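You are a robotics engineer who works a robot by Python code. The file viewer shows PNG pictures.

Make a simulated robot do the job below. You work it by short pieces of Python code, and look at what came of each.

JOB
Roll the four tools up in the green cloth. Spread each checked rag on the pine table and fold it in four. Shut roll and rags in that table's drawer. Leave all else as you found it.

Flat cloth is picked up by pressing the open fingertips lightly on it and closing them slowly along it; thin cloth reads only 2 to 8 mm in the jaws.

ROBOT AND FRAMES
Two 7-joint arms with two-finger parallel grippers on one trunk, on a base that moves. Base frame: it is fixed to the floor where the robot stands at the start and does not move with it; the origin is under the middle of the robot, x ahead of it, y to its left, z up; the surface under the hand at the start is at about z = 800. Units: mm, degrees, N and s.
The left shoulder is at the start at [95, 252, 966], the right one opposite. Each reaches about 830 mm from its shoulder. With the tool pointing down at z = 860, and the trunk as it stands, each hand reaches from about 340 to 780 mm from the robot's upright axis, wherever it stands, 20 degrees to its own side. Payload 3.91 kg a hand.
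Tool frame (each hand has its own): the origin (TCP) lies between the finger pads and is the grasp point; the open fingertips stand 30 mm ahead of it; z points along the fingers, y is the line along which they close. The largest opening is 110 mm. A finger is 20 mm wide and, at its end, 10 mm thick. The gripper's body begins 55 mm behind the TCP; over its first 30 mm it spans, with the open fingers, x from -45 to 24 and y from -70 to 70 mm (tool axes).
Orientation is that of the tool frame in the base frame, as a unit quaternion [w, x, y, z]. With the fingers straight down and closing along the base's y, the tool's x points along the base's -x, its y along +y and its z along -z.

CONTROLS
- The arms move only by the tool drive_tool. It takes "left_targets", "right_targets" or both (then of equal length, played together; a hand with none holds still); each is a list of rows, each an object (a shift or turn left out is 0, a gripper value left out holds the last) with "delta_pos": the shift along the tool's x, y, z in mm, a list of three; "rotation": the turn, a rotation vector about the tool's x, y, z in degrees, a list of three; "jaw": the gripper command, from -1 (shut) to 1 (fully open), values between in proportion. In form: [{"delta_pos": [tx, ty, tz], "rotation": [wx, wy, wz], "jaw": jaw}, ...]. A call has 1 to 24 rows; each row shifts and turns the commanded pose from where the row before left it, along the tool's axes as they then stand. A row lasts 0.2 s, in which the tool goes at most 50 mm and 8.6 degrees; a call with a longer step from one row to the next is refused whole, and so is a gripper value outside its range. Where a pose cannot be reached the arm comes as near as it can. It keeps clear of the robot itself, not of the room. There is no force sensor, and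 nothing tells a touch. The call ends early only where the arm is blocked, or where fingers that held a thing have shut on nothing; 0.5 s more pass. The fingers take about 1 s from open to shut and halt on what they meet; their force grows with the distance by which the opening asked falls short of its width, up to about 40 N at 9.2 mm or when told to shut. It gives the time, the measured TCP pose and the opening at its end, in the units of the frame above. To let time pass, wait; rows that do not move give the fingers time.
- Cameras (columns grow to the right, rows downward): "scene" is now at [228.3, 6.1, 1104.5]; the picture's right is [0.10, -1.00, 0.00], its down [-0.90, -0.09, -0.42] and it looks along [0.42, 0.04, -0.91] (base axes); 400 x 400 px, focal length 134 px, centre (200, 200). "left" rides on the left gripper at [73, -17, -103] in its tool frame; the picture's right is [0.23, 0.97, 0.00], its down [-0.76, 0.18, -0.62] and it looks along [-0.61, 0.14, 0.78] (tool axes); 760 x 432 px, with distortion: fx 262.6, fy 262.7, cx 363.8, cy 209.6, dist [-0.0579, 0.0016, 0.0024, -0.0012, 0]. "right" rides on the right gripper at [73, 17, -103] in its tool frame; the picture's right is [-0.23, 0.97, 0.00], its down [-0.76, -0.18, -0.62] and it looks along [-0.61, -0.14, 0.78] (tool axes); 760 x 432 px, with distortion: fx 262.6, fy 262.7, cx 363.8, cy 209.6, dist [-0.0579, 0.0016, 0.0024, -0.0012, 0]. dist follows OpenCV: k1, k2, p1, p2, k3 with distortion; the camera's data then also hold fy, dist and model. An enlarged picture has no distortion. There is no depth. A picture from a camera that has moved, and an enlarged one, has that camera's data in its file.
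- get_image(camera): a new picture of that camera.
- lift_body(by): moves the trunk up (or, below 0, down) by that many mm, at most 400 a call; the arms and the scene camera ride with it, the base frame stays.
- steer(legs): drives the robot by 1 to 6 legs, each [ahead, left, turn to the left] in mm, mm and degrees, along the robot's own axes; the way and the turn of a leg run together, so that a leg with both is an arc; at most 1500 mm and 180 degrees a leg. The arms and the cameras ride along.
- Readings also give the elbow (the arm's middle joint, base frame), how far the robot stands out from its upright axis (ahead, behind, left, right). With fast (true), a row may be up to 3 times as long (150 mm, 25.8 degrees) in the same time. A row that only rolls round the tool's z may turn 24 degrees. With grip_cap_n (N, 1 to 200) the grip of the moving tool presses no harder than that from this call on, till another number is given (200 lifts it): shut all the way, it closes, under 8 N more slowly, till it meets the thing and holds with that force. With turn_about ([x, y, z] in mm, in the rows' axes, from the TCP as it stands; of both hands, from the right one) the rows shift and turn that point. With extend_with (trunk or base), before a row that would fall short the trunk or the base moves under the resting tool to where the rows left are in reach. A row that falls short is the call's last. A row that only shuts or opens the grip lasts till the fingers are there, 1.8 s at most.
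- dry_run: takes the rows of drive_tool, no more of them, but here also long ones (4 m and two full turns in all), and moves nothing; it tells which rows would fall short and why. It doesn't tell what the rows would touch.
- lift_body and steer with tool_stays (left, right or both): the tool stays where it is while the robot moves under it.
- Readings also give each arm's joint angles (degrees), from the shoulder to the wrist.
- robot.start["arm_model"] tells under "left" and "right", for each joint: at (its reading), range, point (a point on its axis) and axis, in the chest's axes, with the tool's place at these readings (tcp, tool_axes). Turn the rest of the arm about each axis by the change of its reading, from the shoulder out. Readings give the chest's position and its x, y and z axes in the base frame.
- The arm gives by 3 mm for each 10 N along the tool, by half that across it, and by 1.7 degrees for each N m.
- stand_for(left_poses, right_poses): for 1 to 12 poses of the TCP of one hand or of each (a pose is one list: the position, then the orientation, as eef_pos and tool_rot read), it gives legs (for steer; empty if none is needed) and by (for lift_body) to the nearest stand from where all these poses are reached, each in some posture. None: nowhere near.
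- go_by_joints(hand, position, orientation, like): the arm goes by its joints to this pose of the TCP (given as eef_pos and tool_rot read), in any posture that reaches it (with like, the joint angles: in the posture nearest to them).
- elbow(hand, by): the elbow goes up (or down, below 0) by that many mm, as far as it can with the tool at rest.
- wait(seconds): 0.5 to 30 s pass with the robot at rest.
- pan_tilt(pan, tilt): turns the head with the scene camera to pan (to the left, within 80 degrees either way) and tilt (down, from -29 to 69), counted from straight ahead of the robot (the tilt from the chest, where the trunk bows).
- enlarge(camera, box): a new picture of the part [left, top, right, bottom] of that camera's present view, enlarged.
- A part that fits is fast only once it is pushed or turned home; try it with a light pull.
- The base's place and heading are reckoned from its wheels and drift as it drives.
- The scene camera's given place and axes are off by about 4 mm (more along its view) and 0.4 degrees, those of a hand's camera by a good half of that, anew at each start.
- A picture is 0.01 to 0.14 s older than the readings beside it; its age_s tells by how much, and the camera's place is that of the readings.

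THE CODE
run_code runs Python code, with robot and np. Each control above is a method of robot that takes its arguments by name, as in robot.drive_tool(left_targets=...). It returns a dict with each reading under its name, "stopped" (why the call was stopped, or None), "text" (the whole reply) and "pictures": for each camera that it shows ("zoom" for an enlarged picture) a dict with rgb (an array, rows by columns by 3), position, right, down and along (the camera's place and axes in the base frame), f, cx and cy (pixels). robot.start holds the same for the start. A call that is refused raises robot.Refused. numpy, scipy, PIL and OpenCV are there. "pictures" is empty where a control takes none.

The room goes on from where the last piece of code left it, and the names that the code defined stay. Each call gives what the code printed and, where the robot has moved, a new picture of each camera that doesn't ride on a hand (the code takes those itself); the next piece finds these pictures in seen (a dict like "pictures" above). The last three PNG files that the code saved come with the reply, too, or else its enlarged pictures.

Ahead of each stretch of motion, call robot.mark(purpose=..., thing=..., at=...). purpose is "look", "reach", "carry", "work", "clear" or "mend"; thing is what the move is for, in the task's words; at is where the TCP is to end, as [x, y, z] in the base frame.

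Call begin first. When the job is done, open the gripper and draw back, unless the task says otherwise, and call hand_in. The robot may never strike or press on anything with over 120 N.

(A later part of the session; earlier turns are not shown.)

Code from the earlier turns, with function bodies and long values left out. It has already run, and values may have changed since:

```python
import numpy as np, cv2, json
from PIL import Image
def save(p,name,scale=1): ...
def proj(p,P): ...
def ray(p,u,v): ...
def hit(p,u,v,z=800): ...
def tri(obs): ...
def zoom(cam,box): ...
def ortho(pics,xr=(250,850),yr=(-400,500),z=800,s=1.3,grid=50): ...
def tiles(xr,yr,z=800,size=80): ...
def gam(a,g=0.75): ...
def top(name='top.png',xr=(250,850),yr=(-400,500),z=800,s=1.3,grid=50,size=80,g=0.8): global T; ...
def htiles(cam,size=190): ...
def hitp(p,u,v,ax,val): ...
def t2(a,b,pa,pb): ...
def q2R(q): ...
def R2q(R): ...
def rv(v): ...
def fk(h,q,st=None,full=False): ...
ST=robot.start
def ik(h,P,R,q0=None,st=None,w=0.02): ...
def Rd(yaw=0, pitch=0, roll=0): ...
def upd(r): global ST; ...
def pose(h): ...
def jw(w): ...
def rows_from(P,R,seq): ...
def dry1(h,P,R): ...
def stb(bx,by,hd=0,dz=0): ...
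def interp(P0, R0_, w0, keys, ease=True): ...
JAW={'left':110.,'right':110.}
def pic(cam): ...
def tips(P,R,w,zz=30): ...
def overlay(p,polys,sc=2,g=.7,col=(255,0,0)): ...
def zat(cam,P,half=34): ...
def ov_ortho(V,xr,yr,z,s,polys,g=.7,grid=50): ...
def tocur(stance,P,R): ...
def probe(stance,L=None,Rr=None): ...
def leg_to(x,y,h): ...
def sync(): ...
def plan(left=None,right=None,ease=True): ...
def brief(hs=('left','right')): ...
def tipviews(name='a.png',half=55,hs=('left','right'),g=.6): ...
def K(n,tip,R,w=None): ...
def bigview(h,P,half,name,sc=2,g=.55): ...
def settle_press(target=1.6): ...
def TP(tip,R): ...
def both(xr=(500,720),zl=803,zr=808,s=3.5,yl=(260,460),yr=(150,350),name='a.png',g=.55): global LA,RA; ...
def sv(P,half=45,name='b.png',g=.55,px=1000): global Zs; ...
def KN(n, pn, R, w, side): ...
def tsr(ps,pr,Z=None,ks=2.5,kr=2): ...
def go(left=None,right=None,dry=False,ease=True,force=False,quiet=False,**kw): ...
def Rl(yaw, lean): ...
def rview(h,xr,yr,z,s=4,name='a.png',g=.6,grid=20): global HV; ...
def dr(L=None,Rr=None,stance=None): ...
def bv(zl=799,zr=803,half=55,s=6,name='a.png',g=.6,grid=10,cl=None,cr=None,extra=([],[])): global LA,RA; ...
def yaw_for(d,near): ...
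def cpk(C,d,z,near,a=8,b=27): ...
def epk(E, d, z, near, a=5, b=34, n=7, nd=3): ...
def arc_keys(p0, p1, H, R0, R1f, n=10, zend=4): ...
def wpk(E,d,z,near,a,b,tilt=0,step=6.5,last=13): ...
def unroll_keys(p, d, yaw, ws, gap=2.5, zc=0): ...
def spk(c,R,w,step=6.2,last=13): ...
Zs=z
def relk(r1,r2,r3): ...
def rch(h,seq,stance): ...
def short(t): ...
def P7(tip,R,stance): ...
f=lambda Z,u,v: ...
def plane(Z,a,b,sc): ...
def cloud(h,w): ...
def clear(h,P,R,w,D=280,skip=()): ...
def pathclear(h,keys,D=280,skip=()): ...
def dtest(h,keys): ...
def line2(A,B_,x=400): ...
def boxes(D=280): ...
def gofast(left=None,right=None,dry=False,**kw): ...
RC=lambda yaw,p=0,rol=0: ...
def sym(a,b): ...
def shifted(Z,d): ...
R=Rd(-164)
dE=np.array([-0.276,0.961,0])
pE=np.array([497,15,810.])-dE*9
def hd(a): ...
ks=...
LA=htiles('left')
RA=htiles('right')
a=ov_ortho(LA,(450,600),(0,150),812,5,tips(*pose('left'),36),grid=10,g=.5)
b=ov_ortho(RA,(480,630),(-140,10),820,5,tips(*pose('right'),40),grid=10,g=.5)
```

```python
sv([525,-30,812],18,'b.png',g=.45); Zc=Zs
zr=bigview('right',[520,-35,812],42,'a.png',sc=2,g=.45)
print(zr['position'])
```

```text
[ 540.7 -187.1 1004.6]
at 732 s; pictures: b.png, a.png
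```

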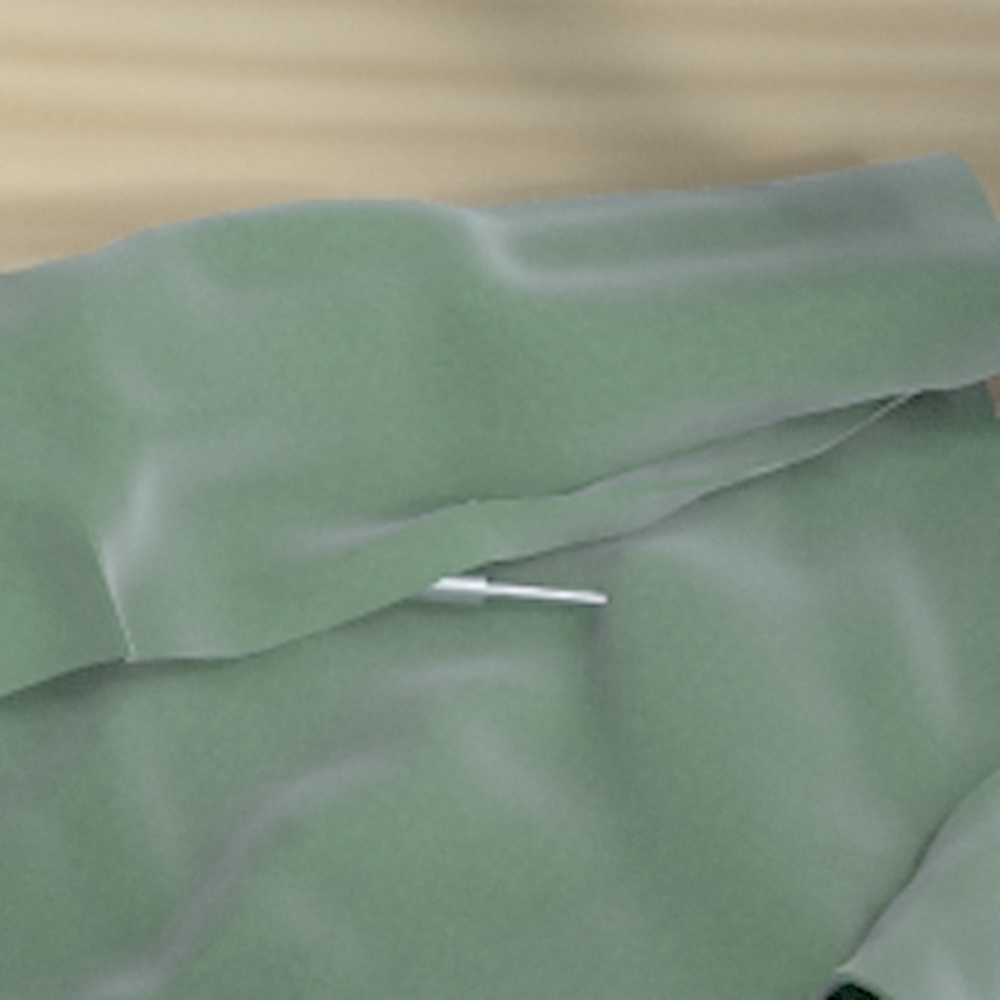

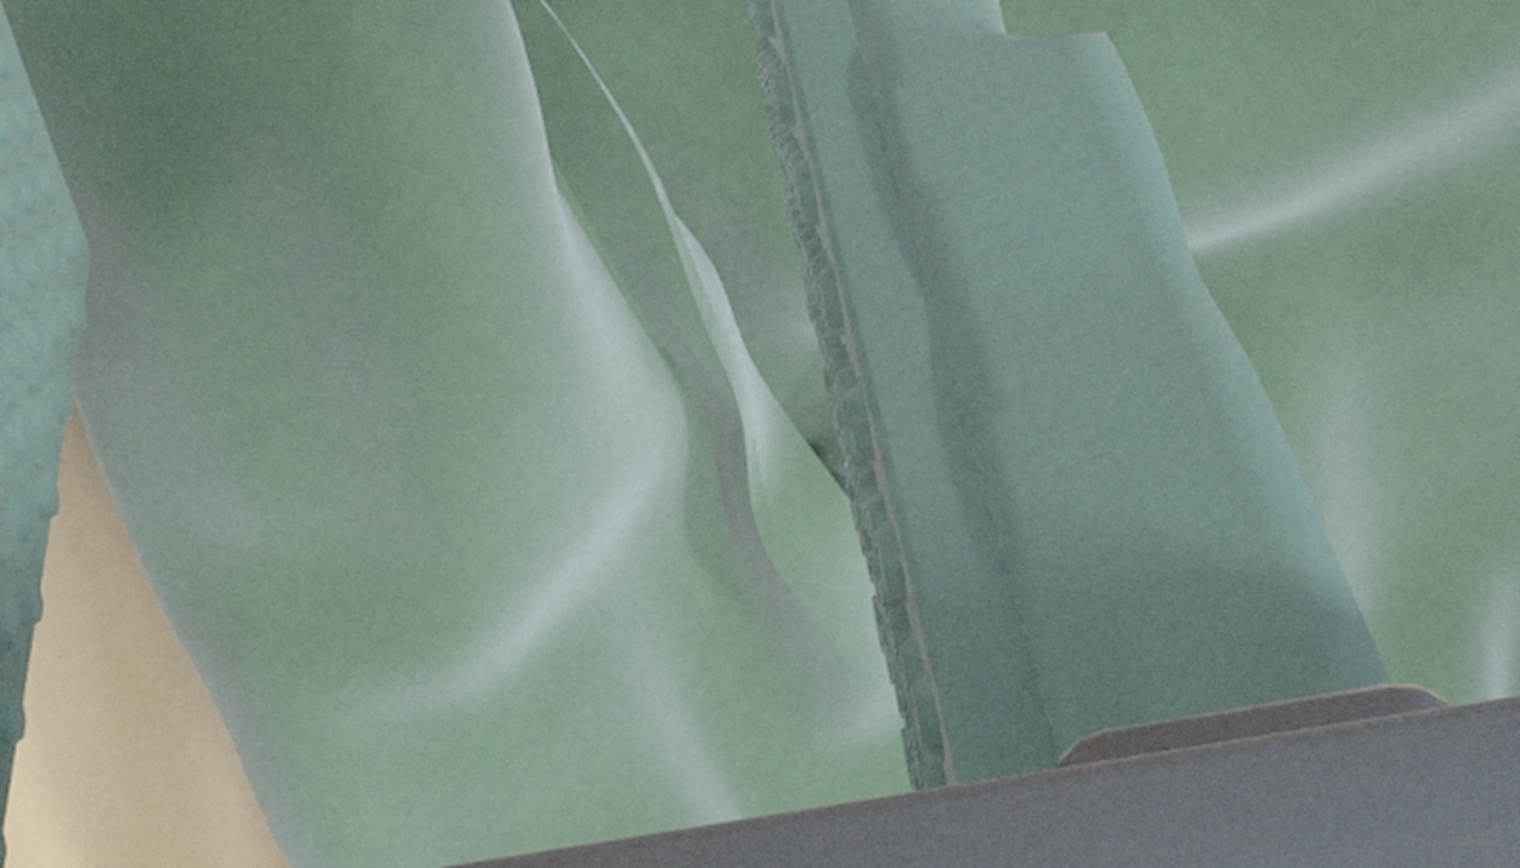

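```python
R=Rd(110); c=np.array([528,-59,808.0]); JAW['right']=40
go(right=[K(4,c+[0,-3,35],R,32),K(4,c,R,30)],quiet=True)
tipviews('c.png',60,('right',),g=.45)
go(right=[K(1,c+[0,0,.01],R,24),K(1,c+[0,0,.02],R,18),K(1,c+[0,0,.3],R,12),K(1,c+[0,0,.6],R,0),K(1,c+[0,0,1.2],R,0),K(1,c+[0,0,2],R,0)],ease=False,grip_cap_n=15)
tipviews('a.png',60,('right',),g=.45); sv([530,-20,812],30,'b.png',g=.45)
```

```text
right err [0.  0.1 4.7] rot err [ 0.3 -0.8 -0.2]
  right err [-0.5  0.7  0.7] rot err [-0.2 -0.   0.1]
  right [527.5 -58.3 840.7] z-ax [0.0, -0.0, -1.0] y-ax [-0.94, -0.34, 0.0] open 1.7 q [111, 26, -84, 91, 80, -92, -44] elb [377, -328, 1027]
  t 738.0 base [-16.7, 30.7, 1.8] chest [40.2, 31.2, 1091.0]
at 738 s; pictures: scene, c.png, a.png, b.png
```

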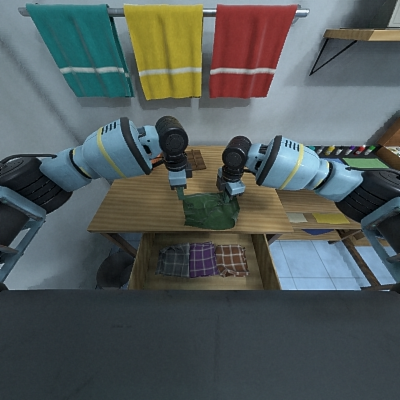

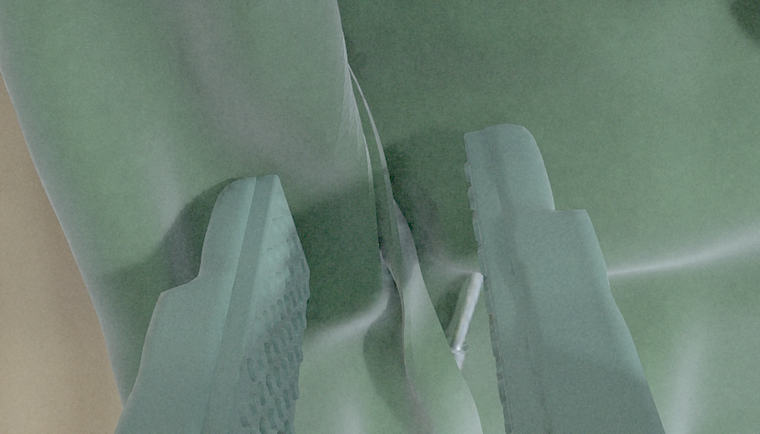

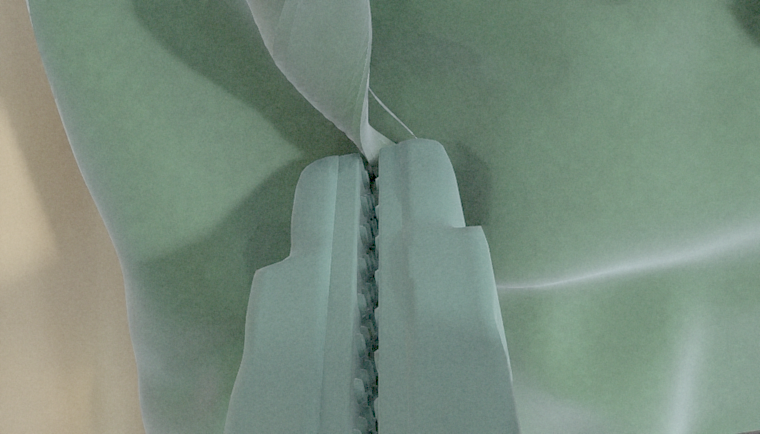

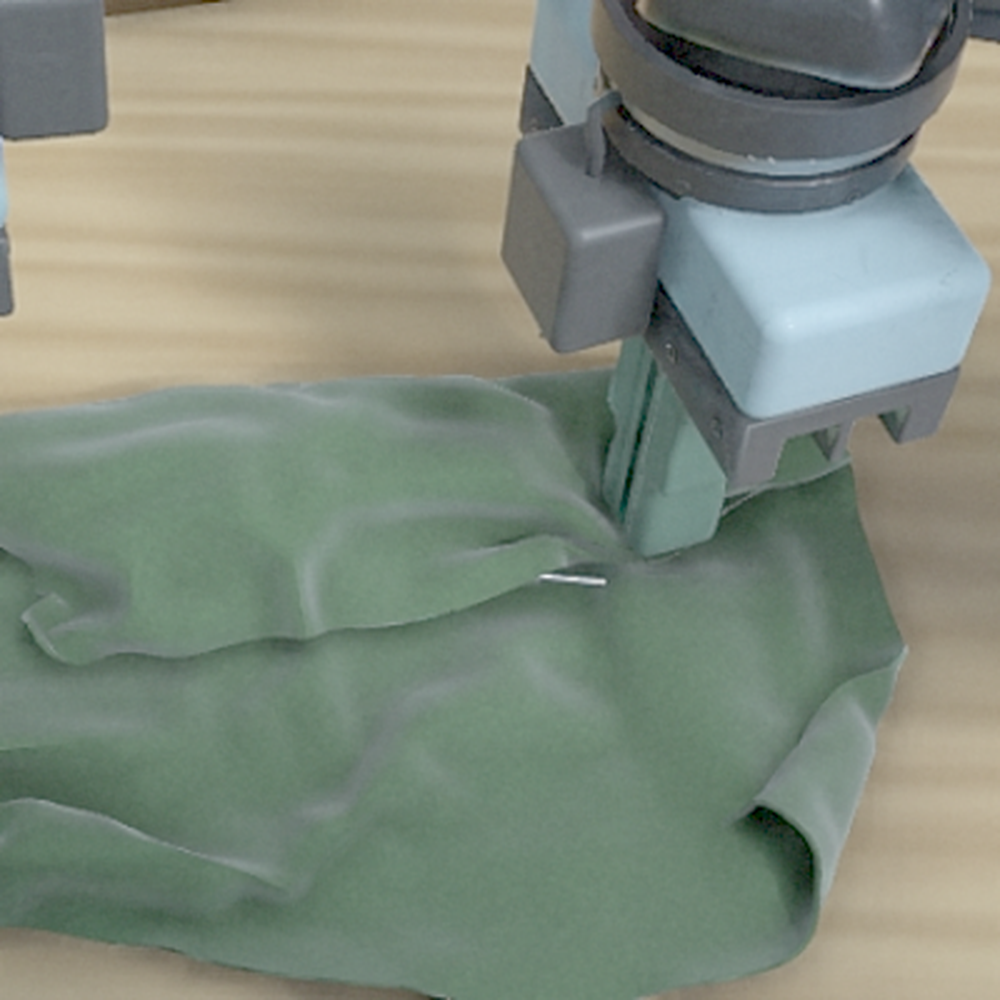

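```python
go(right=[K(5,[543,-55,858],Rd(104),0)])
sv([535,0,820],34,'b.png',g=.45); Zc=Zs
zl=bigview('left',[515,60,820],110,'a.png',sc=2,g=.45); zr=bigview('right',[540,-50,830],110,'c.png',sc=2,g=.45)
```

```text
right err [-1.1  0.7  0.6] rot err [0.  0.  0.2]
  right [541.9 -54.3 888.6] z-ax [0.0, -0.0, -1.0] y-ax [-0.97, -0.25, 0.0] open 1.7 q [114, 24, -81, 87, 84, -96, -40] elb [384, -318, 1049]
  t 739.2 base [-16.7, 30.7, 1.8] chest [40.2, 31.2, 1091.0]
at 739 s; pictures: scene, b.png, a.png, c.png
```

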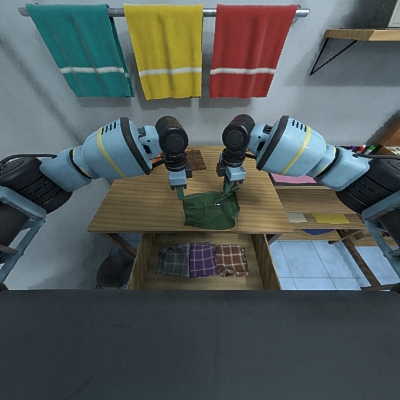

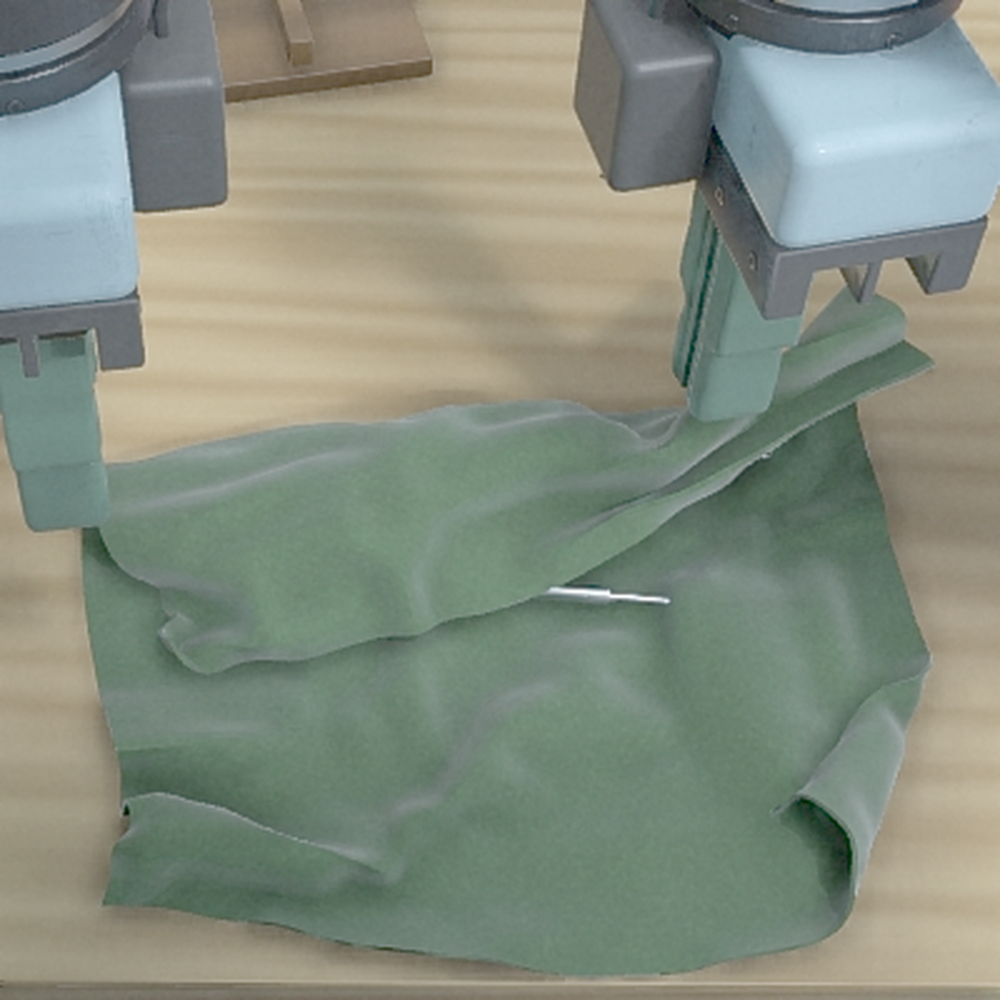

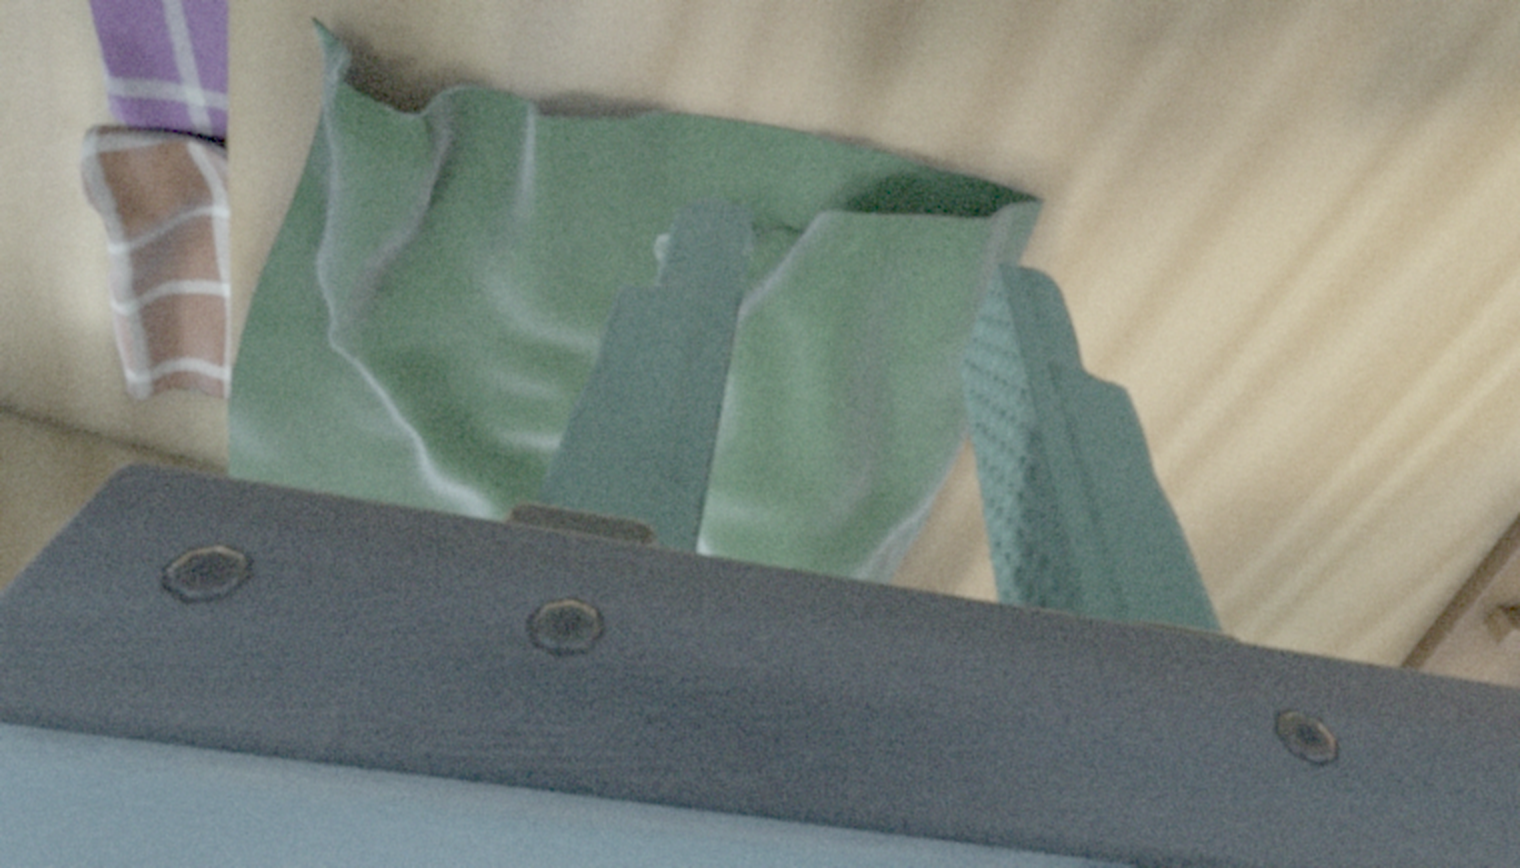

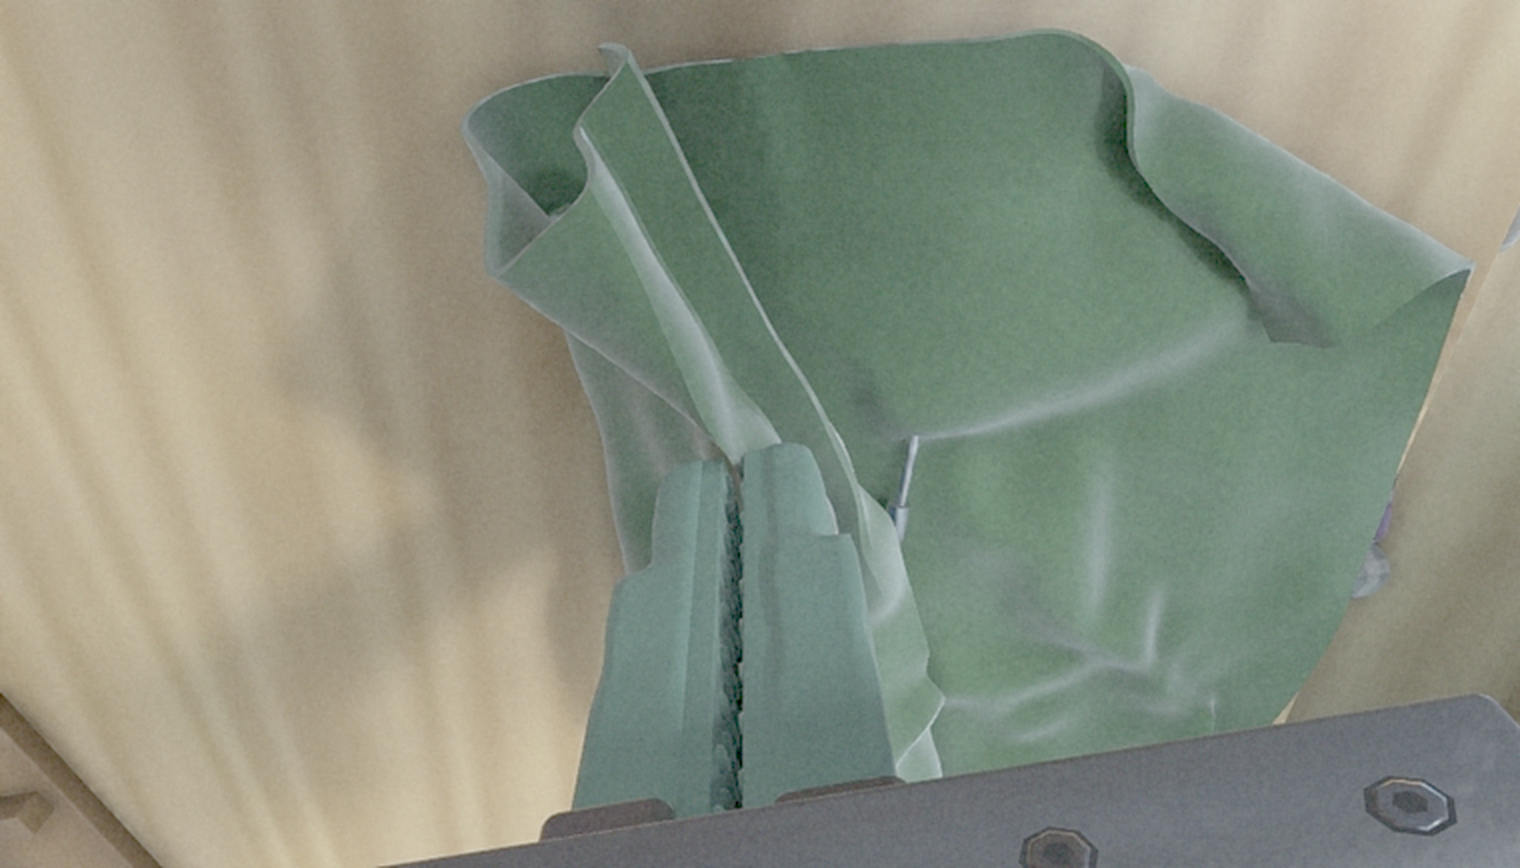

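```python
go(left=[K(4,[484,92,836],Rd(-84),36)])
rview('left',(440,560),(30,140),806,s=8,name='a.png',grid=10,g=.45)
zl=bigview('left',[488,82,808],50,'c.png',sc=2,g=.45)
```

```text
left err [-0.2  0.2 -0.3] rot err [-0.1 -0.2  0.1]
  left [483.8  92.2 865.7] z-ax [0.0, -0.0, -1.0] y-ax [0.99, 0.11, 0.0] open 36.0 q [112, 19, -82, 96, 81, -95, -11] elb [366, 377, 1031]
  t 740.5 base [-16.6, 30.7, 1.8] chest [40.3, 31.1, 1090.6]
at 741 s; pictures: scene, a.png, c.png
```

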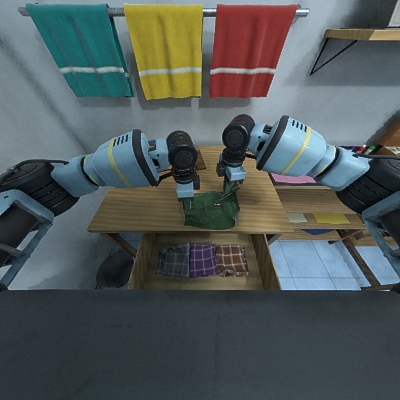

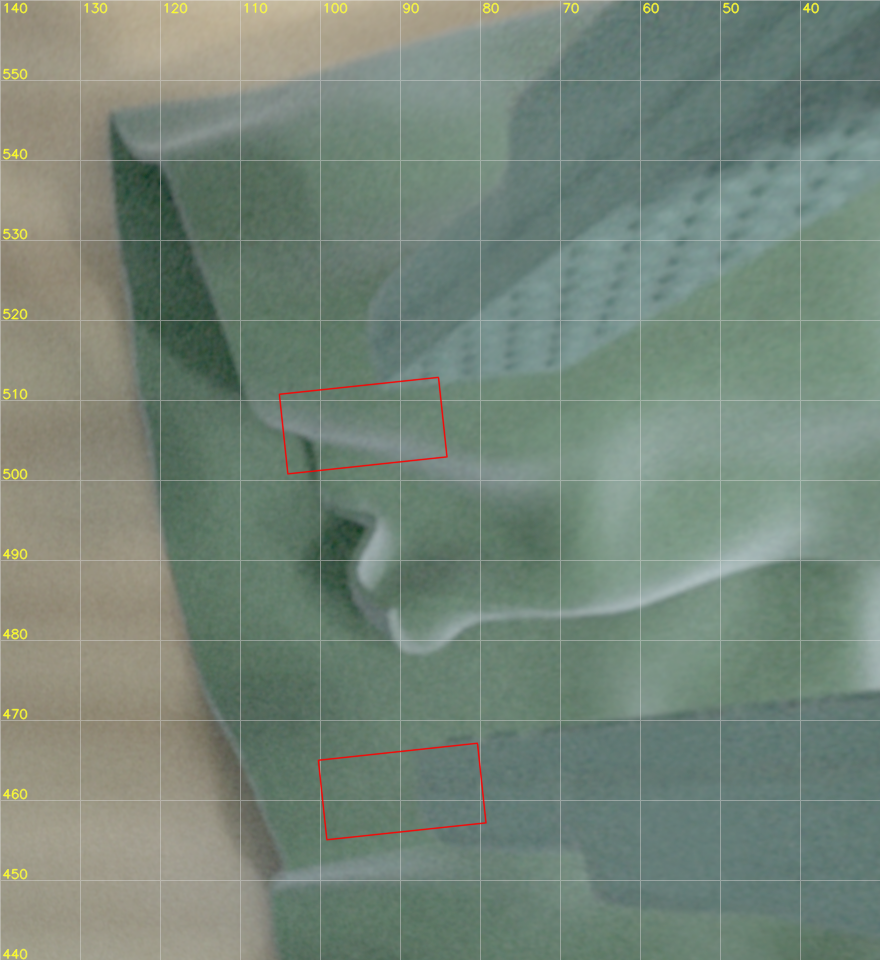

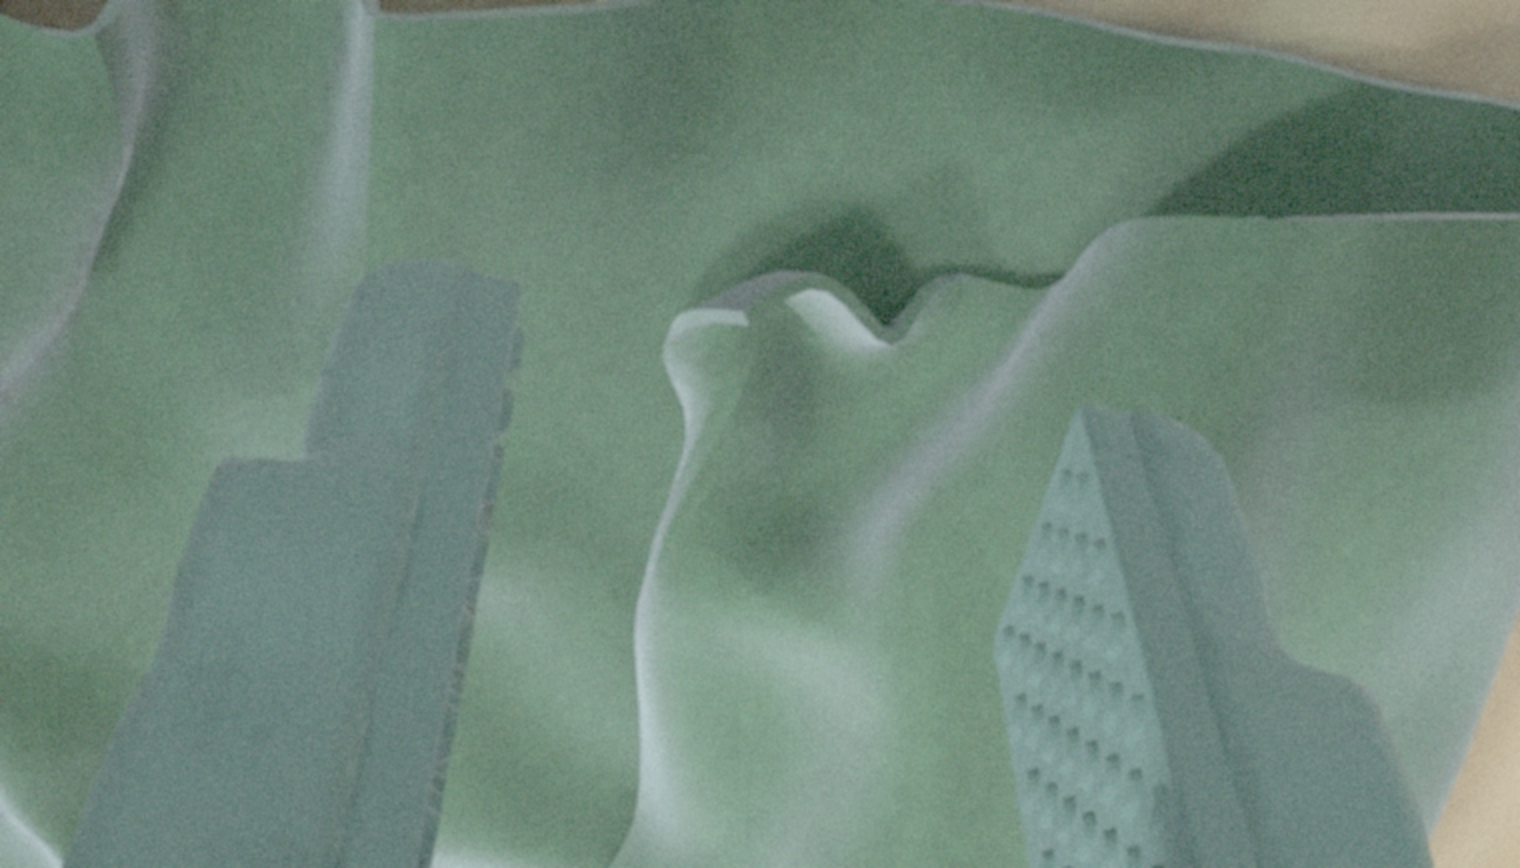

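```python
R=Rd(-86); c=np.array([482.5,86,801.6]); JAW['left']=36
go(left=[K(2,c+[0,1,16],R,22),K(3,c,R,22)],quiet=True)
tipviews('c.png',50,('left',),g=.45)
go(left=[K(1,c+[1,0,.01],R,15),K(1,c+[2,0,.2],R,0),K(1,c+[2,0,.6],R,0),K(1,c+[2,0,1.2],R,0),K(1,c+[2,0,2],R,0)],ease=False,grip_cap_n=15,quiet=True)
print(ST['left_opening'])
go(left=[K(3,[492,90,828],R,0)])
tipviews('a.png',80,('left',),g=.45); sv([530,20,820],34,'b.png',g=.45)
```

```text
left err [-0.1 -0.2 -0.3] rot err [-0.1 -0.2  0.2]
  left err [ 0.2 -0.3 -0.2] rot err [-0.1 -0.2  0.2]
6.5
  left err [-0.4 -0.4 -0.3] rot err [-0.2 -0.3  0.2]
  left [491.6  89.6 857.7] z-ax [0.01, -0.0, -1.0] y-ax [1.0, 0.07, 0.01] open 2.4 q [111, 18, -82, 93, 80, -95, -14] elb [367, 371, 1025]
  t 744.2 base [-16.7, 30.7, 1.8] chest [40.3, 31.0, 1090.6]
at 744 s; pictures: scene, c.png, a.png, b.png
```

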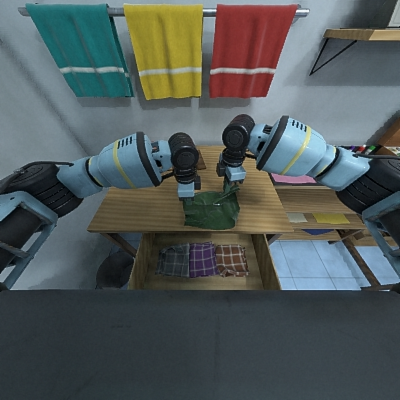

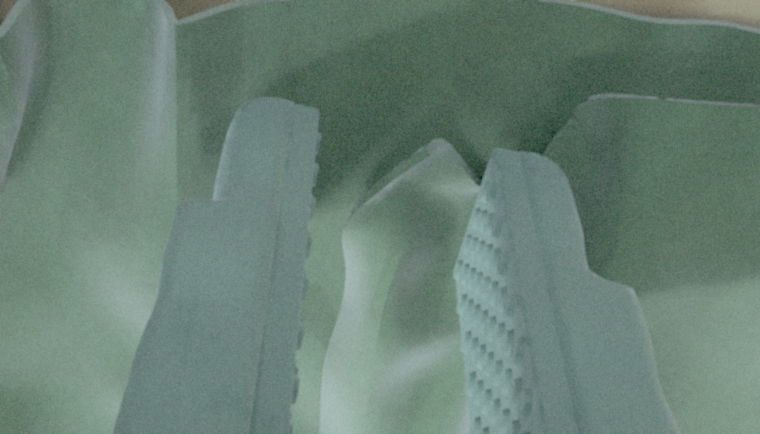

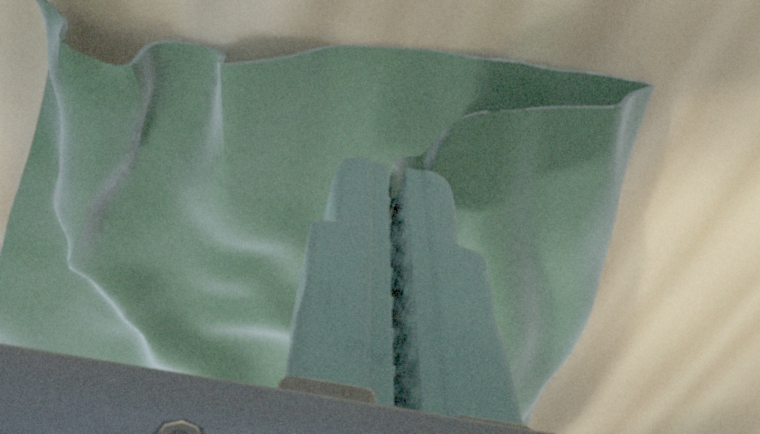

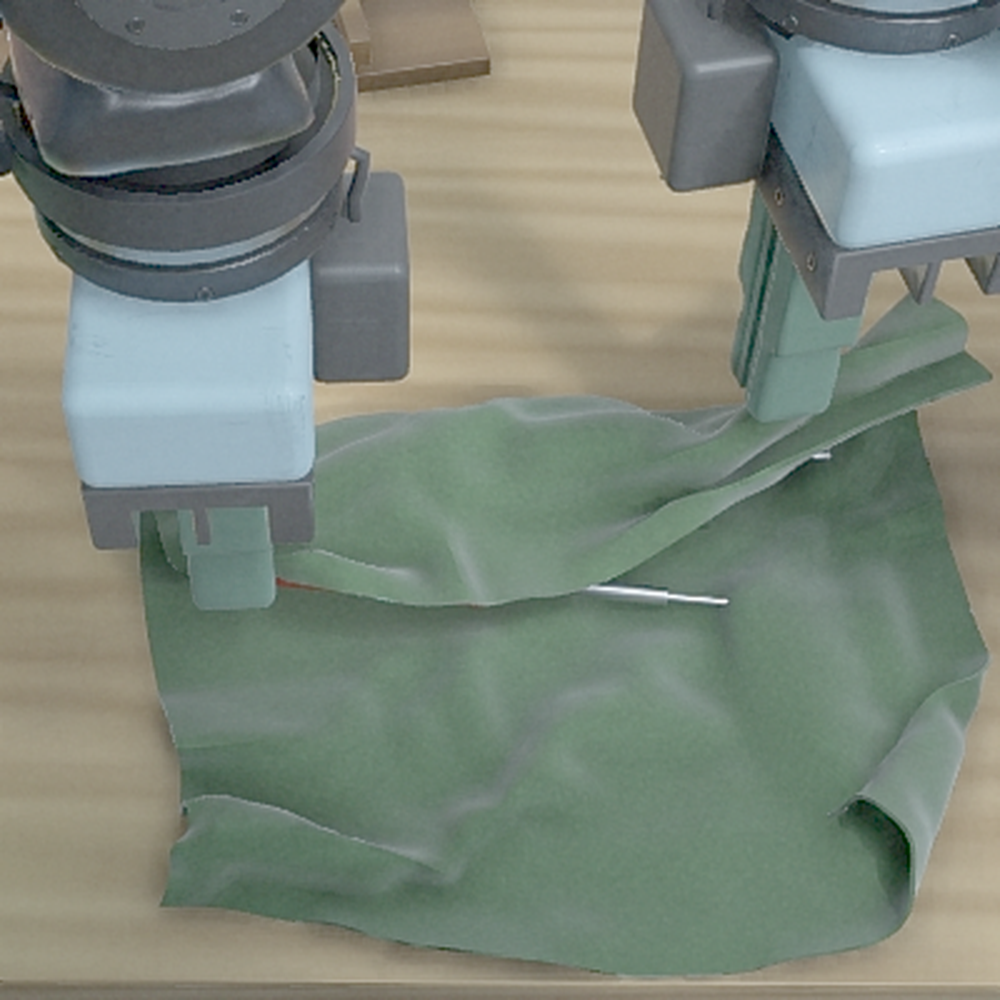

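```python
kl=[K(3,[515,100,858],Rd(-86),0),K(3,[555,114,872],Rd(-86),0),K(3,[600,122,850],Rd(-86),0),K(3,[628,126,820],Rd(-87),0),K(3,[648,127,806],Rd(-88),0)]
kr=[K(3,[560,-55,866],Rd(102),0),K(3,[585,-56,866],Rd(100),0),K(3,[618,-57,850],Rd(97),0),K(3,[638,-58,828],Rd(95),0),K(3,[650,-58,816],Rd(93),0)]
go(left=kl,right=kr)
top('b.png',xr=(380,700),yr=(-150,180),z=808,s=3.1,grid=20,size=40,g=.55)
```

```text
left err [ 0.2 -0.5 -0.9] rot err [-0.3  0.2  0.1]
  right err [-1.   0.7  0.3] rot err [ 0.2  0.1 -0. ]
  left [648.2 126.5 835.1] z-ax [-0.0, -0.01, -1.0] y-ax [1.0, 0.04, -0.0] open 2.4 q [113, 3, -81, 40, 78, -89, -53] elb [380, 280, 1037]
  right [649.  -57.3 846.3] z-ax [-0.0, 0.0, -1.0] y-ax [-1.0, -0.05, 0.0] open 1.4 q [114, 10, -82, 49, 80, -90, -52] elb [397, -236, 1041]
  t 747.5 base [-16.7, 30.7, 1.8] chest [40.3, 31.0, 1090.4]
at 749 s; pictures: scene, b.png
```

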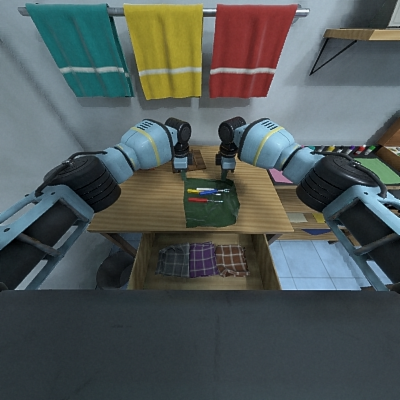

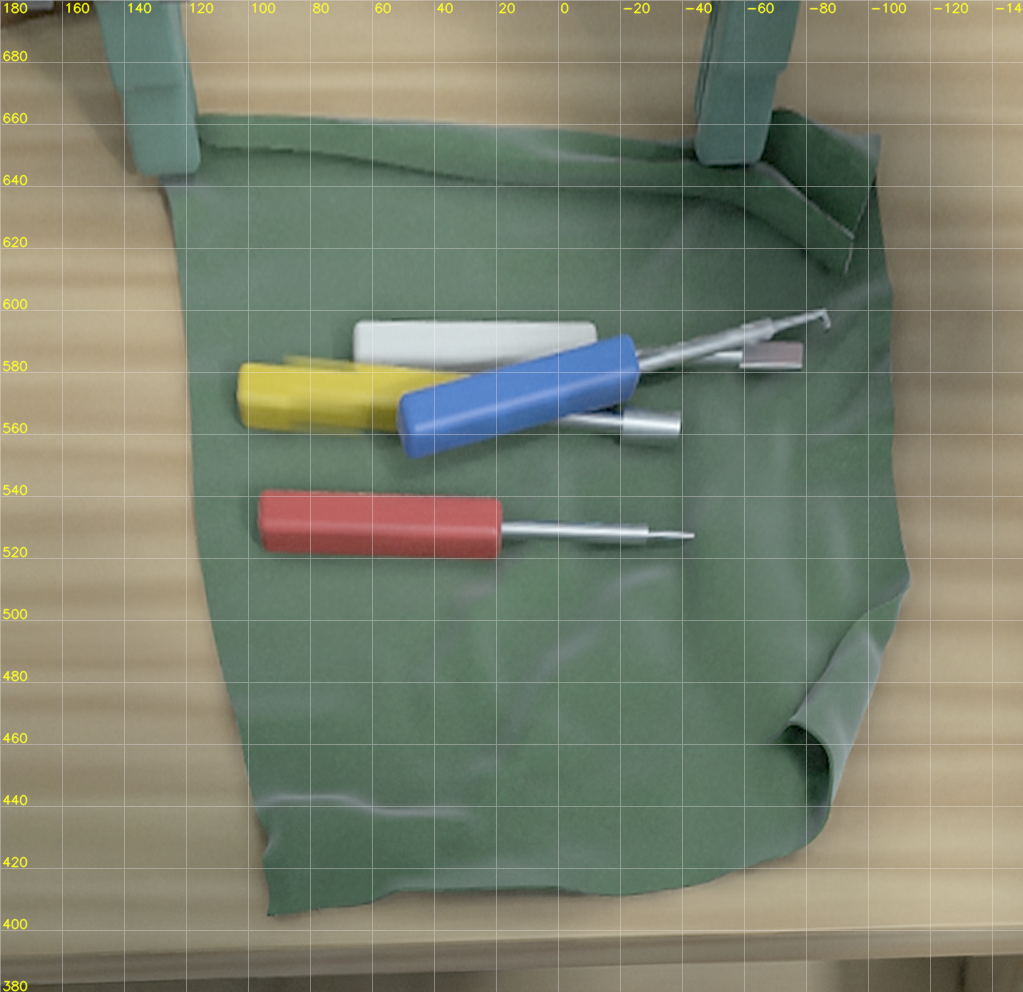

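```python
import linecache
brief()
top('top.png',xr=(380,720),yr=(-170,190),z=806,s=2.8,grid=20,size=50,g=0.6)
Image.fromarray(np.vstack([gam(pic('left')['rgb'],.65),gam(pic('right')['rgb'],.65)])).save('a.png')
sv((550,5,805),half=50,name='b.png')
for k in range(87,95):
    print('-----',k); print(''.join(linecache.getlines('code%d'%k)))
```

```text
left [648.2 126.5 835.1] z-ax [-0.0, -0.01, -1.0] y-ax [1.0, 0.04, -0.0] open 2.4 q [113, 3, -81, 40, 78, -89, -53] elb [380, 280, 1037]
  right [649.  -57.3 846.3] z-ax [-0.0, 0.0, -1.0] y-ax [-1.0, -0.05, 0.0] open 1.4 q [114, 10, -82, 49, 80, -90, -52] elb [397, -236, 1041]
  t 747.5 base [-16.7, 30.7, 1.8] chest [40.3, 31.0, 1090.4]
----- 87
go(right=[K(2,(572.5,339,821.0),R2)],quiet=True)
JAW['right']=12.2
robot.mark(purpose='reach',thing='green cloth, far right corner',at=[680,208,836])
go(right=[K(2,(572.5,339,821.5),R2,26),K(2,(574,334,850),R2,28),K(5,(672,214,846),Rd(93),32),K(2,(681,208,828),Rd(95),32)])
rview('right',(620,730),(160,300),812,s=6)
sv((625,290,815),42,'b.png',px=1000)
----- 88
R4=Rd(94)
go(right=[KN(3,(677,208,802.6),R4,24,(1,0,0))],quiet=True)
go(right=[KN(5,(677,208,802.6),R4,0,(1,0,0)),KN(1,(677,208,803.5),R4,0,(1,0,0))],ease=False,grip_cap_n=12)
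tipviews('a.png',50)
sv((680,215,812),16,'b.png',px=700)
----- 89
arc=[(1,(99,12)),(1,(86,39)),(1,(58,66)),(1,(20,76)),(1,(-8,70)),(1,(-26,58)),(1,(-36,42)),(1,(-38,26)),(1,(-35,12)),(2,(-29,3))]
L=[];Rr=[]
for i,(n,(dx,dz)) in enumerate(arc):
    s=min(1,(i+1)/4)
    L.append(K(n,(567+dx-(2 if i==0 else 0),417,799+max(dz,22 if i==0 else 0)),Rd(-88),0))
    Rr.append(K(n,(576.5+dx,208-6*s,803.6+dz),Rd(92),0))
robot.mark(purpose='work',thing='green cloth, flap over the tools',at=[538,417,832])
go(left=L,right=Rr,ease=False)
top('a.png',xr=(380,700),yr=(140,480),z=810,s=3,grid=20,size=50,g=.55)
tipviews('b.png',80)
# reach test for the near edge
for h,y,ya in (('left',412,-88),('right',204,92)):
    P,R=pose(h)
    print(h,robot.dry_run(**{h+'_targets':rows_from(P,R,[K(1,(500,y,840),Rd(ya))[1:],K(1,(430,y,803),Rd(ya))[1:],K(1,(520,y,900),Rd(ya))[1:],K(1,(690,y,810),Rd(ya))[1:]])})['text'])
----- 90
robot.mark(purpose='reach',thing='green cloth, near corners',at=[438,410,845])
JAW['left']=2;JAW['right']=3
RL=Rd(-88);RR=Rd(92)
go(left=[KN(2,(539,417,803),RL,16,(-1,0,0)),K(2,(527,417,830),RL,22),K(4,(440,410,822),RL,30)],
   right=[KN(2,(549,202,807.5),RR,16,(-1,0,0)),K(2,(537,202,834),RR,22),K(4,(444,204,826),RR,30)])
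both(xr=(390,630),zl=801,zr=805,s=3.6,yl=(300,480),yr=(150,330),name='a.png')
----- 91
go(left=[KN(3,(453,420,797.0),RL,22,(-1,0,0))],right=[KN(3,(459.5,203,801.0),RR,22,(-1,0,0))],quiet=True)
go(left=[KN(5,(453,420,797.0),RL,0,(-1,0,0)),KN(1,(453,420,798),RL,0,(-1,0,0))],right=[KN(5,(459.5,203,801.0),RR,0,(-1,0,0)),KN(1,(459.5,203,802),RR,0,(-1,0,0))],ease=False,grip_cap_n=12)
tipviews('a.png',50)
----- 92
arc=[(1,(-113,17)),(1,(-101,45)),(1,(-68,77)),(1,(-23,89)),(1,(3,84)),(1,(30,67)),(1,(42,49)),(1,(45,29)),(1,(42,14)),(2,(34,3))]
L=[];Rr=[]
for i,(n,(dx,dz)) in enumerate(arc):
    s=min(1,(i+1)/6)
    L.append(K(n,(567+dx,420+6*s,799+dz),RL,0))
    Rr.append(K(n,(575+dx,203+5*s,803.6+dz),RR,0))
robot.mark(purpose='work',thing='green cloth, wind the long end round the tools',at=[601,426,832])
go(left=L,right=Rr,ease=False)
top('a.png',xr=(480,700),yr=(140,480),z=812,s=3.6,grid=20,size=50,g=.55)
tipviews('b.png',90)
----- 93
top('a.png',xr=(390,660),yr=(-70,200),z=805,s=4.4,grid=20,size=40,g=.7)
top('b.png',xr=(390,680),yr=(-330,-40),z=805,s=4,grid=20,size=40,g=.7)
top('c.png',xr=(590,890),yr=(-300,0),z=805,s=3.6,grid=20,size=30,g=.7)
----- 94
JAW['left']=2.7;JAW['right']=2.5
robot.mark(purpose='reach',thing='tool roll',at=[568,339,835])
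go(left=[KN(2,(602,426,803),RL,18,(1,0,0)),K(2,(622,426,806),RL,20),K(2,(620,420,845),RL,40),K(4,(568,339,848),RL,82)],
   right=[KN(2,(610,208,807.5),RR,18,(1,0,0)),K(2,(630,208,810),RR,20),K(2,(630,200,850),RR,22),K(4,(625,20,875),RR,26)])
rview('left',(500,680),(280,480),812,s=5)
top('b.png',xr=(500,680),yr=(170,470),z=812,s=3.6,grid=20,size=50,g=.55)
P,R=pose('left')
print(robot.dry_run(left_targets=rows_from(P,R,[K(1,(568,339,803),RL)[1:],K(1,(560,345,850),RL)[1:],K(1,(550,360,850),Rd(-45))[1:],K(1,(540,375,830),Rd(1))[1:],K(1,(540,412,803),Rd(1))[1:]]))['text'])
at 749 s; pictures: top.png, a.png, b.png
```

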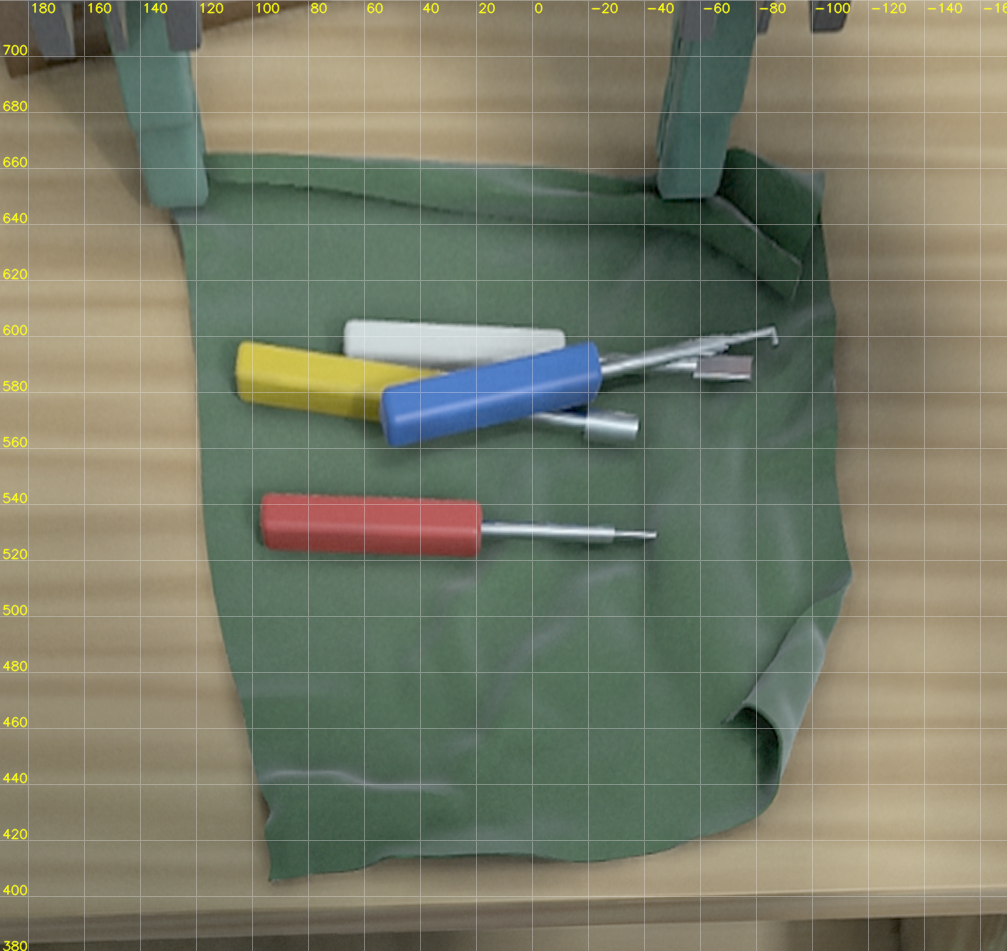

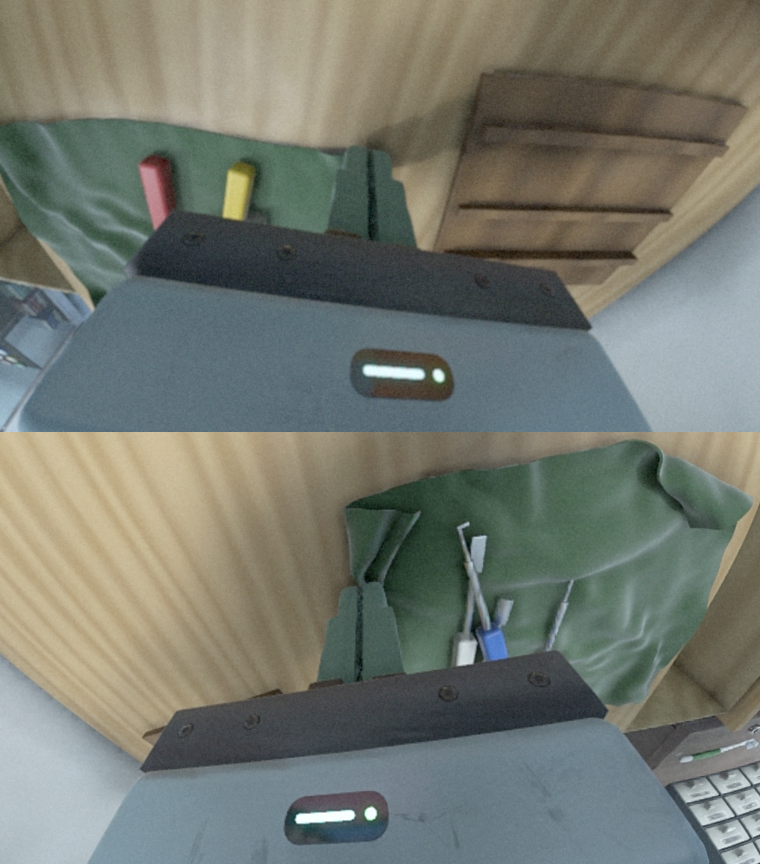

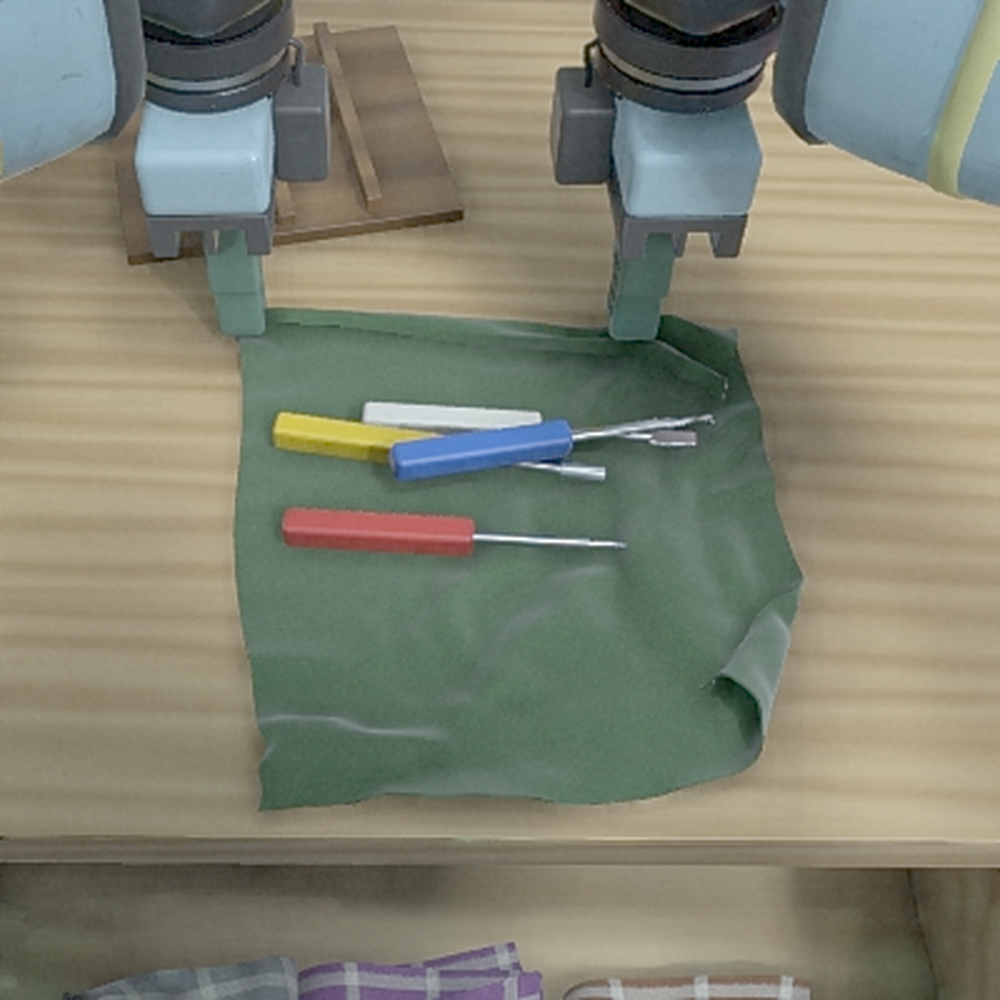

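```python
rview('left',(490,680),(20,150),811,s=6,name='a.png',grid=10)
rview('right',(490,690),(-130,10),812,s=5.5,name='b.png',grid=10)
top('c.png',xr=(500,630),yr=(-100,130),z=813,s=5,grid=10,size=30,g=0.6)
print(pic('scene')['position'])
```

```text
[ 192.7   36.2 1241.6]
at 749 s; pictures: a.png, b.png, c.png
```

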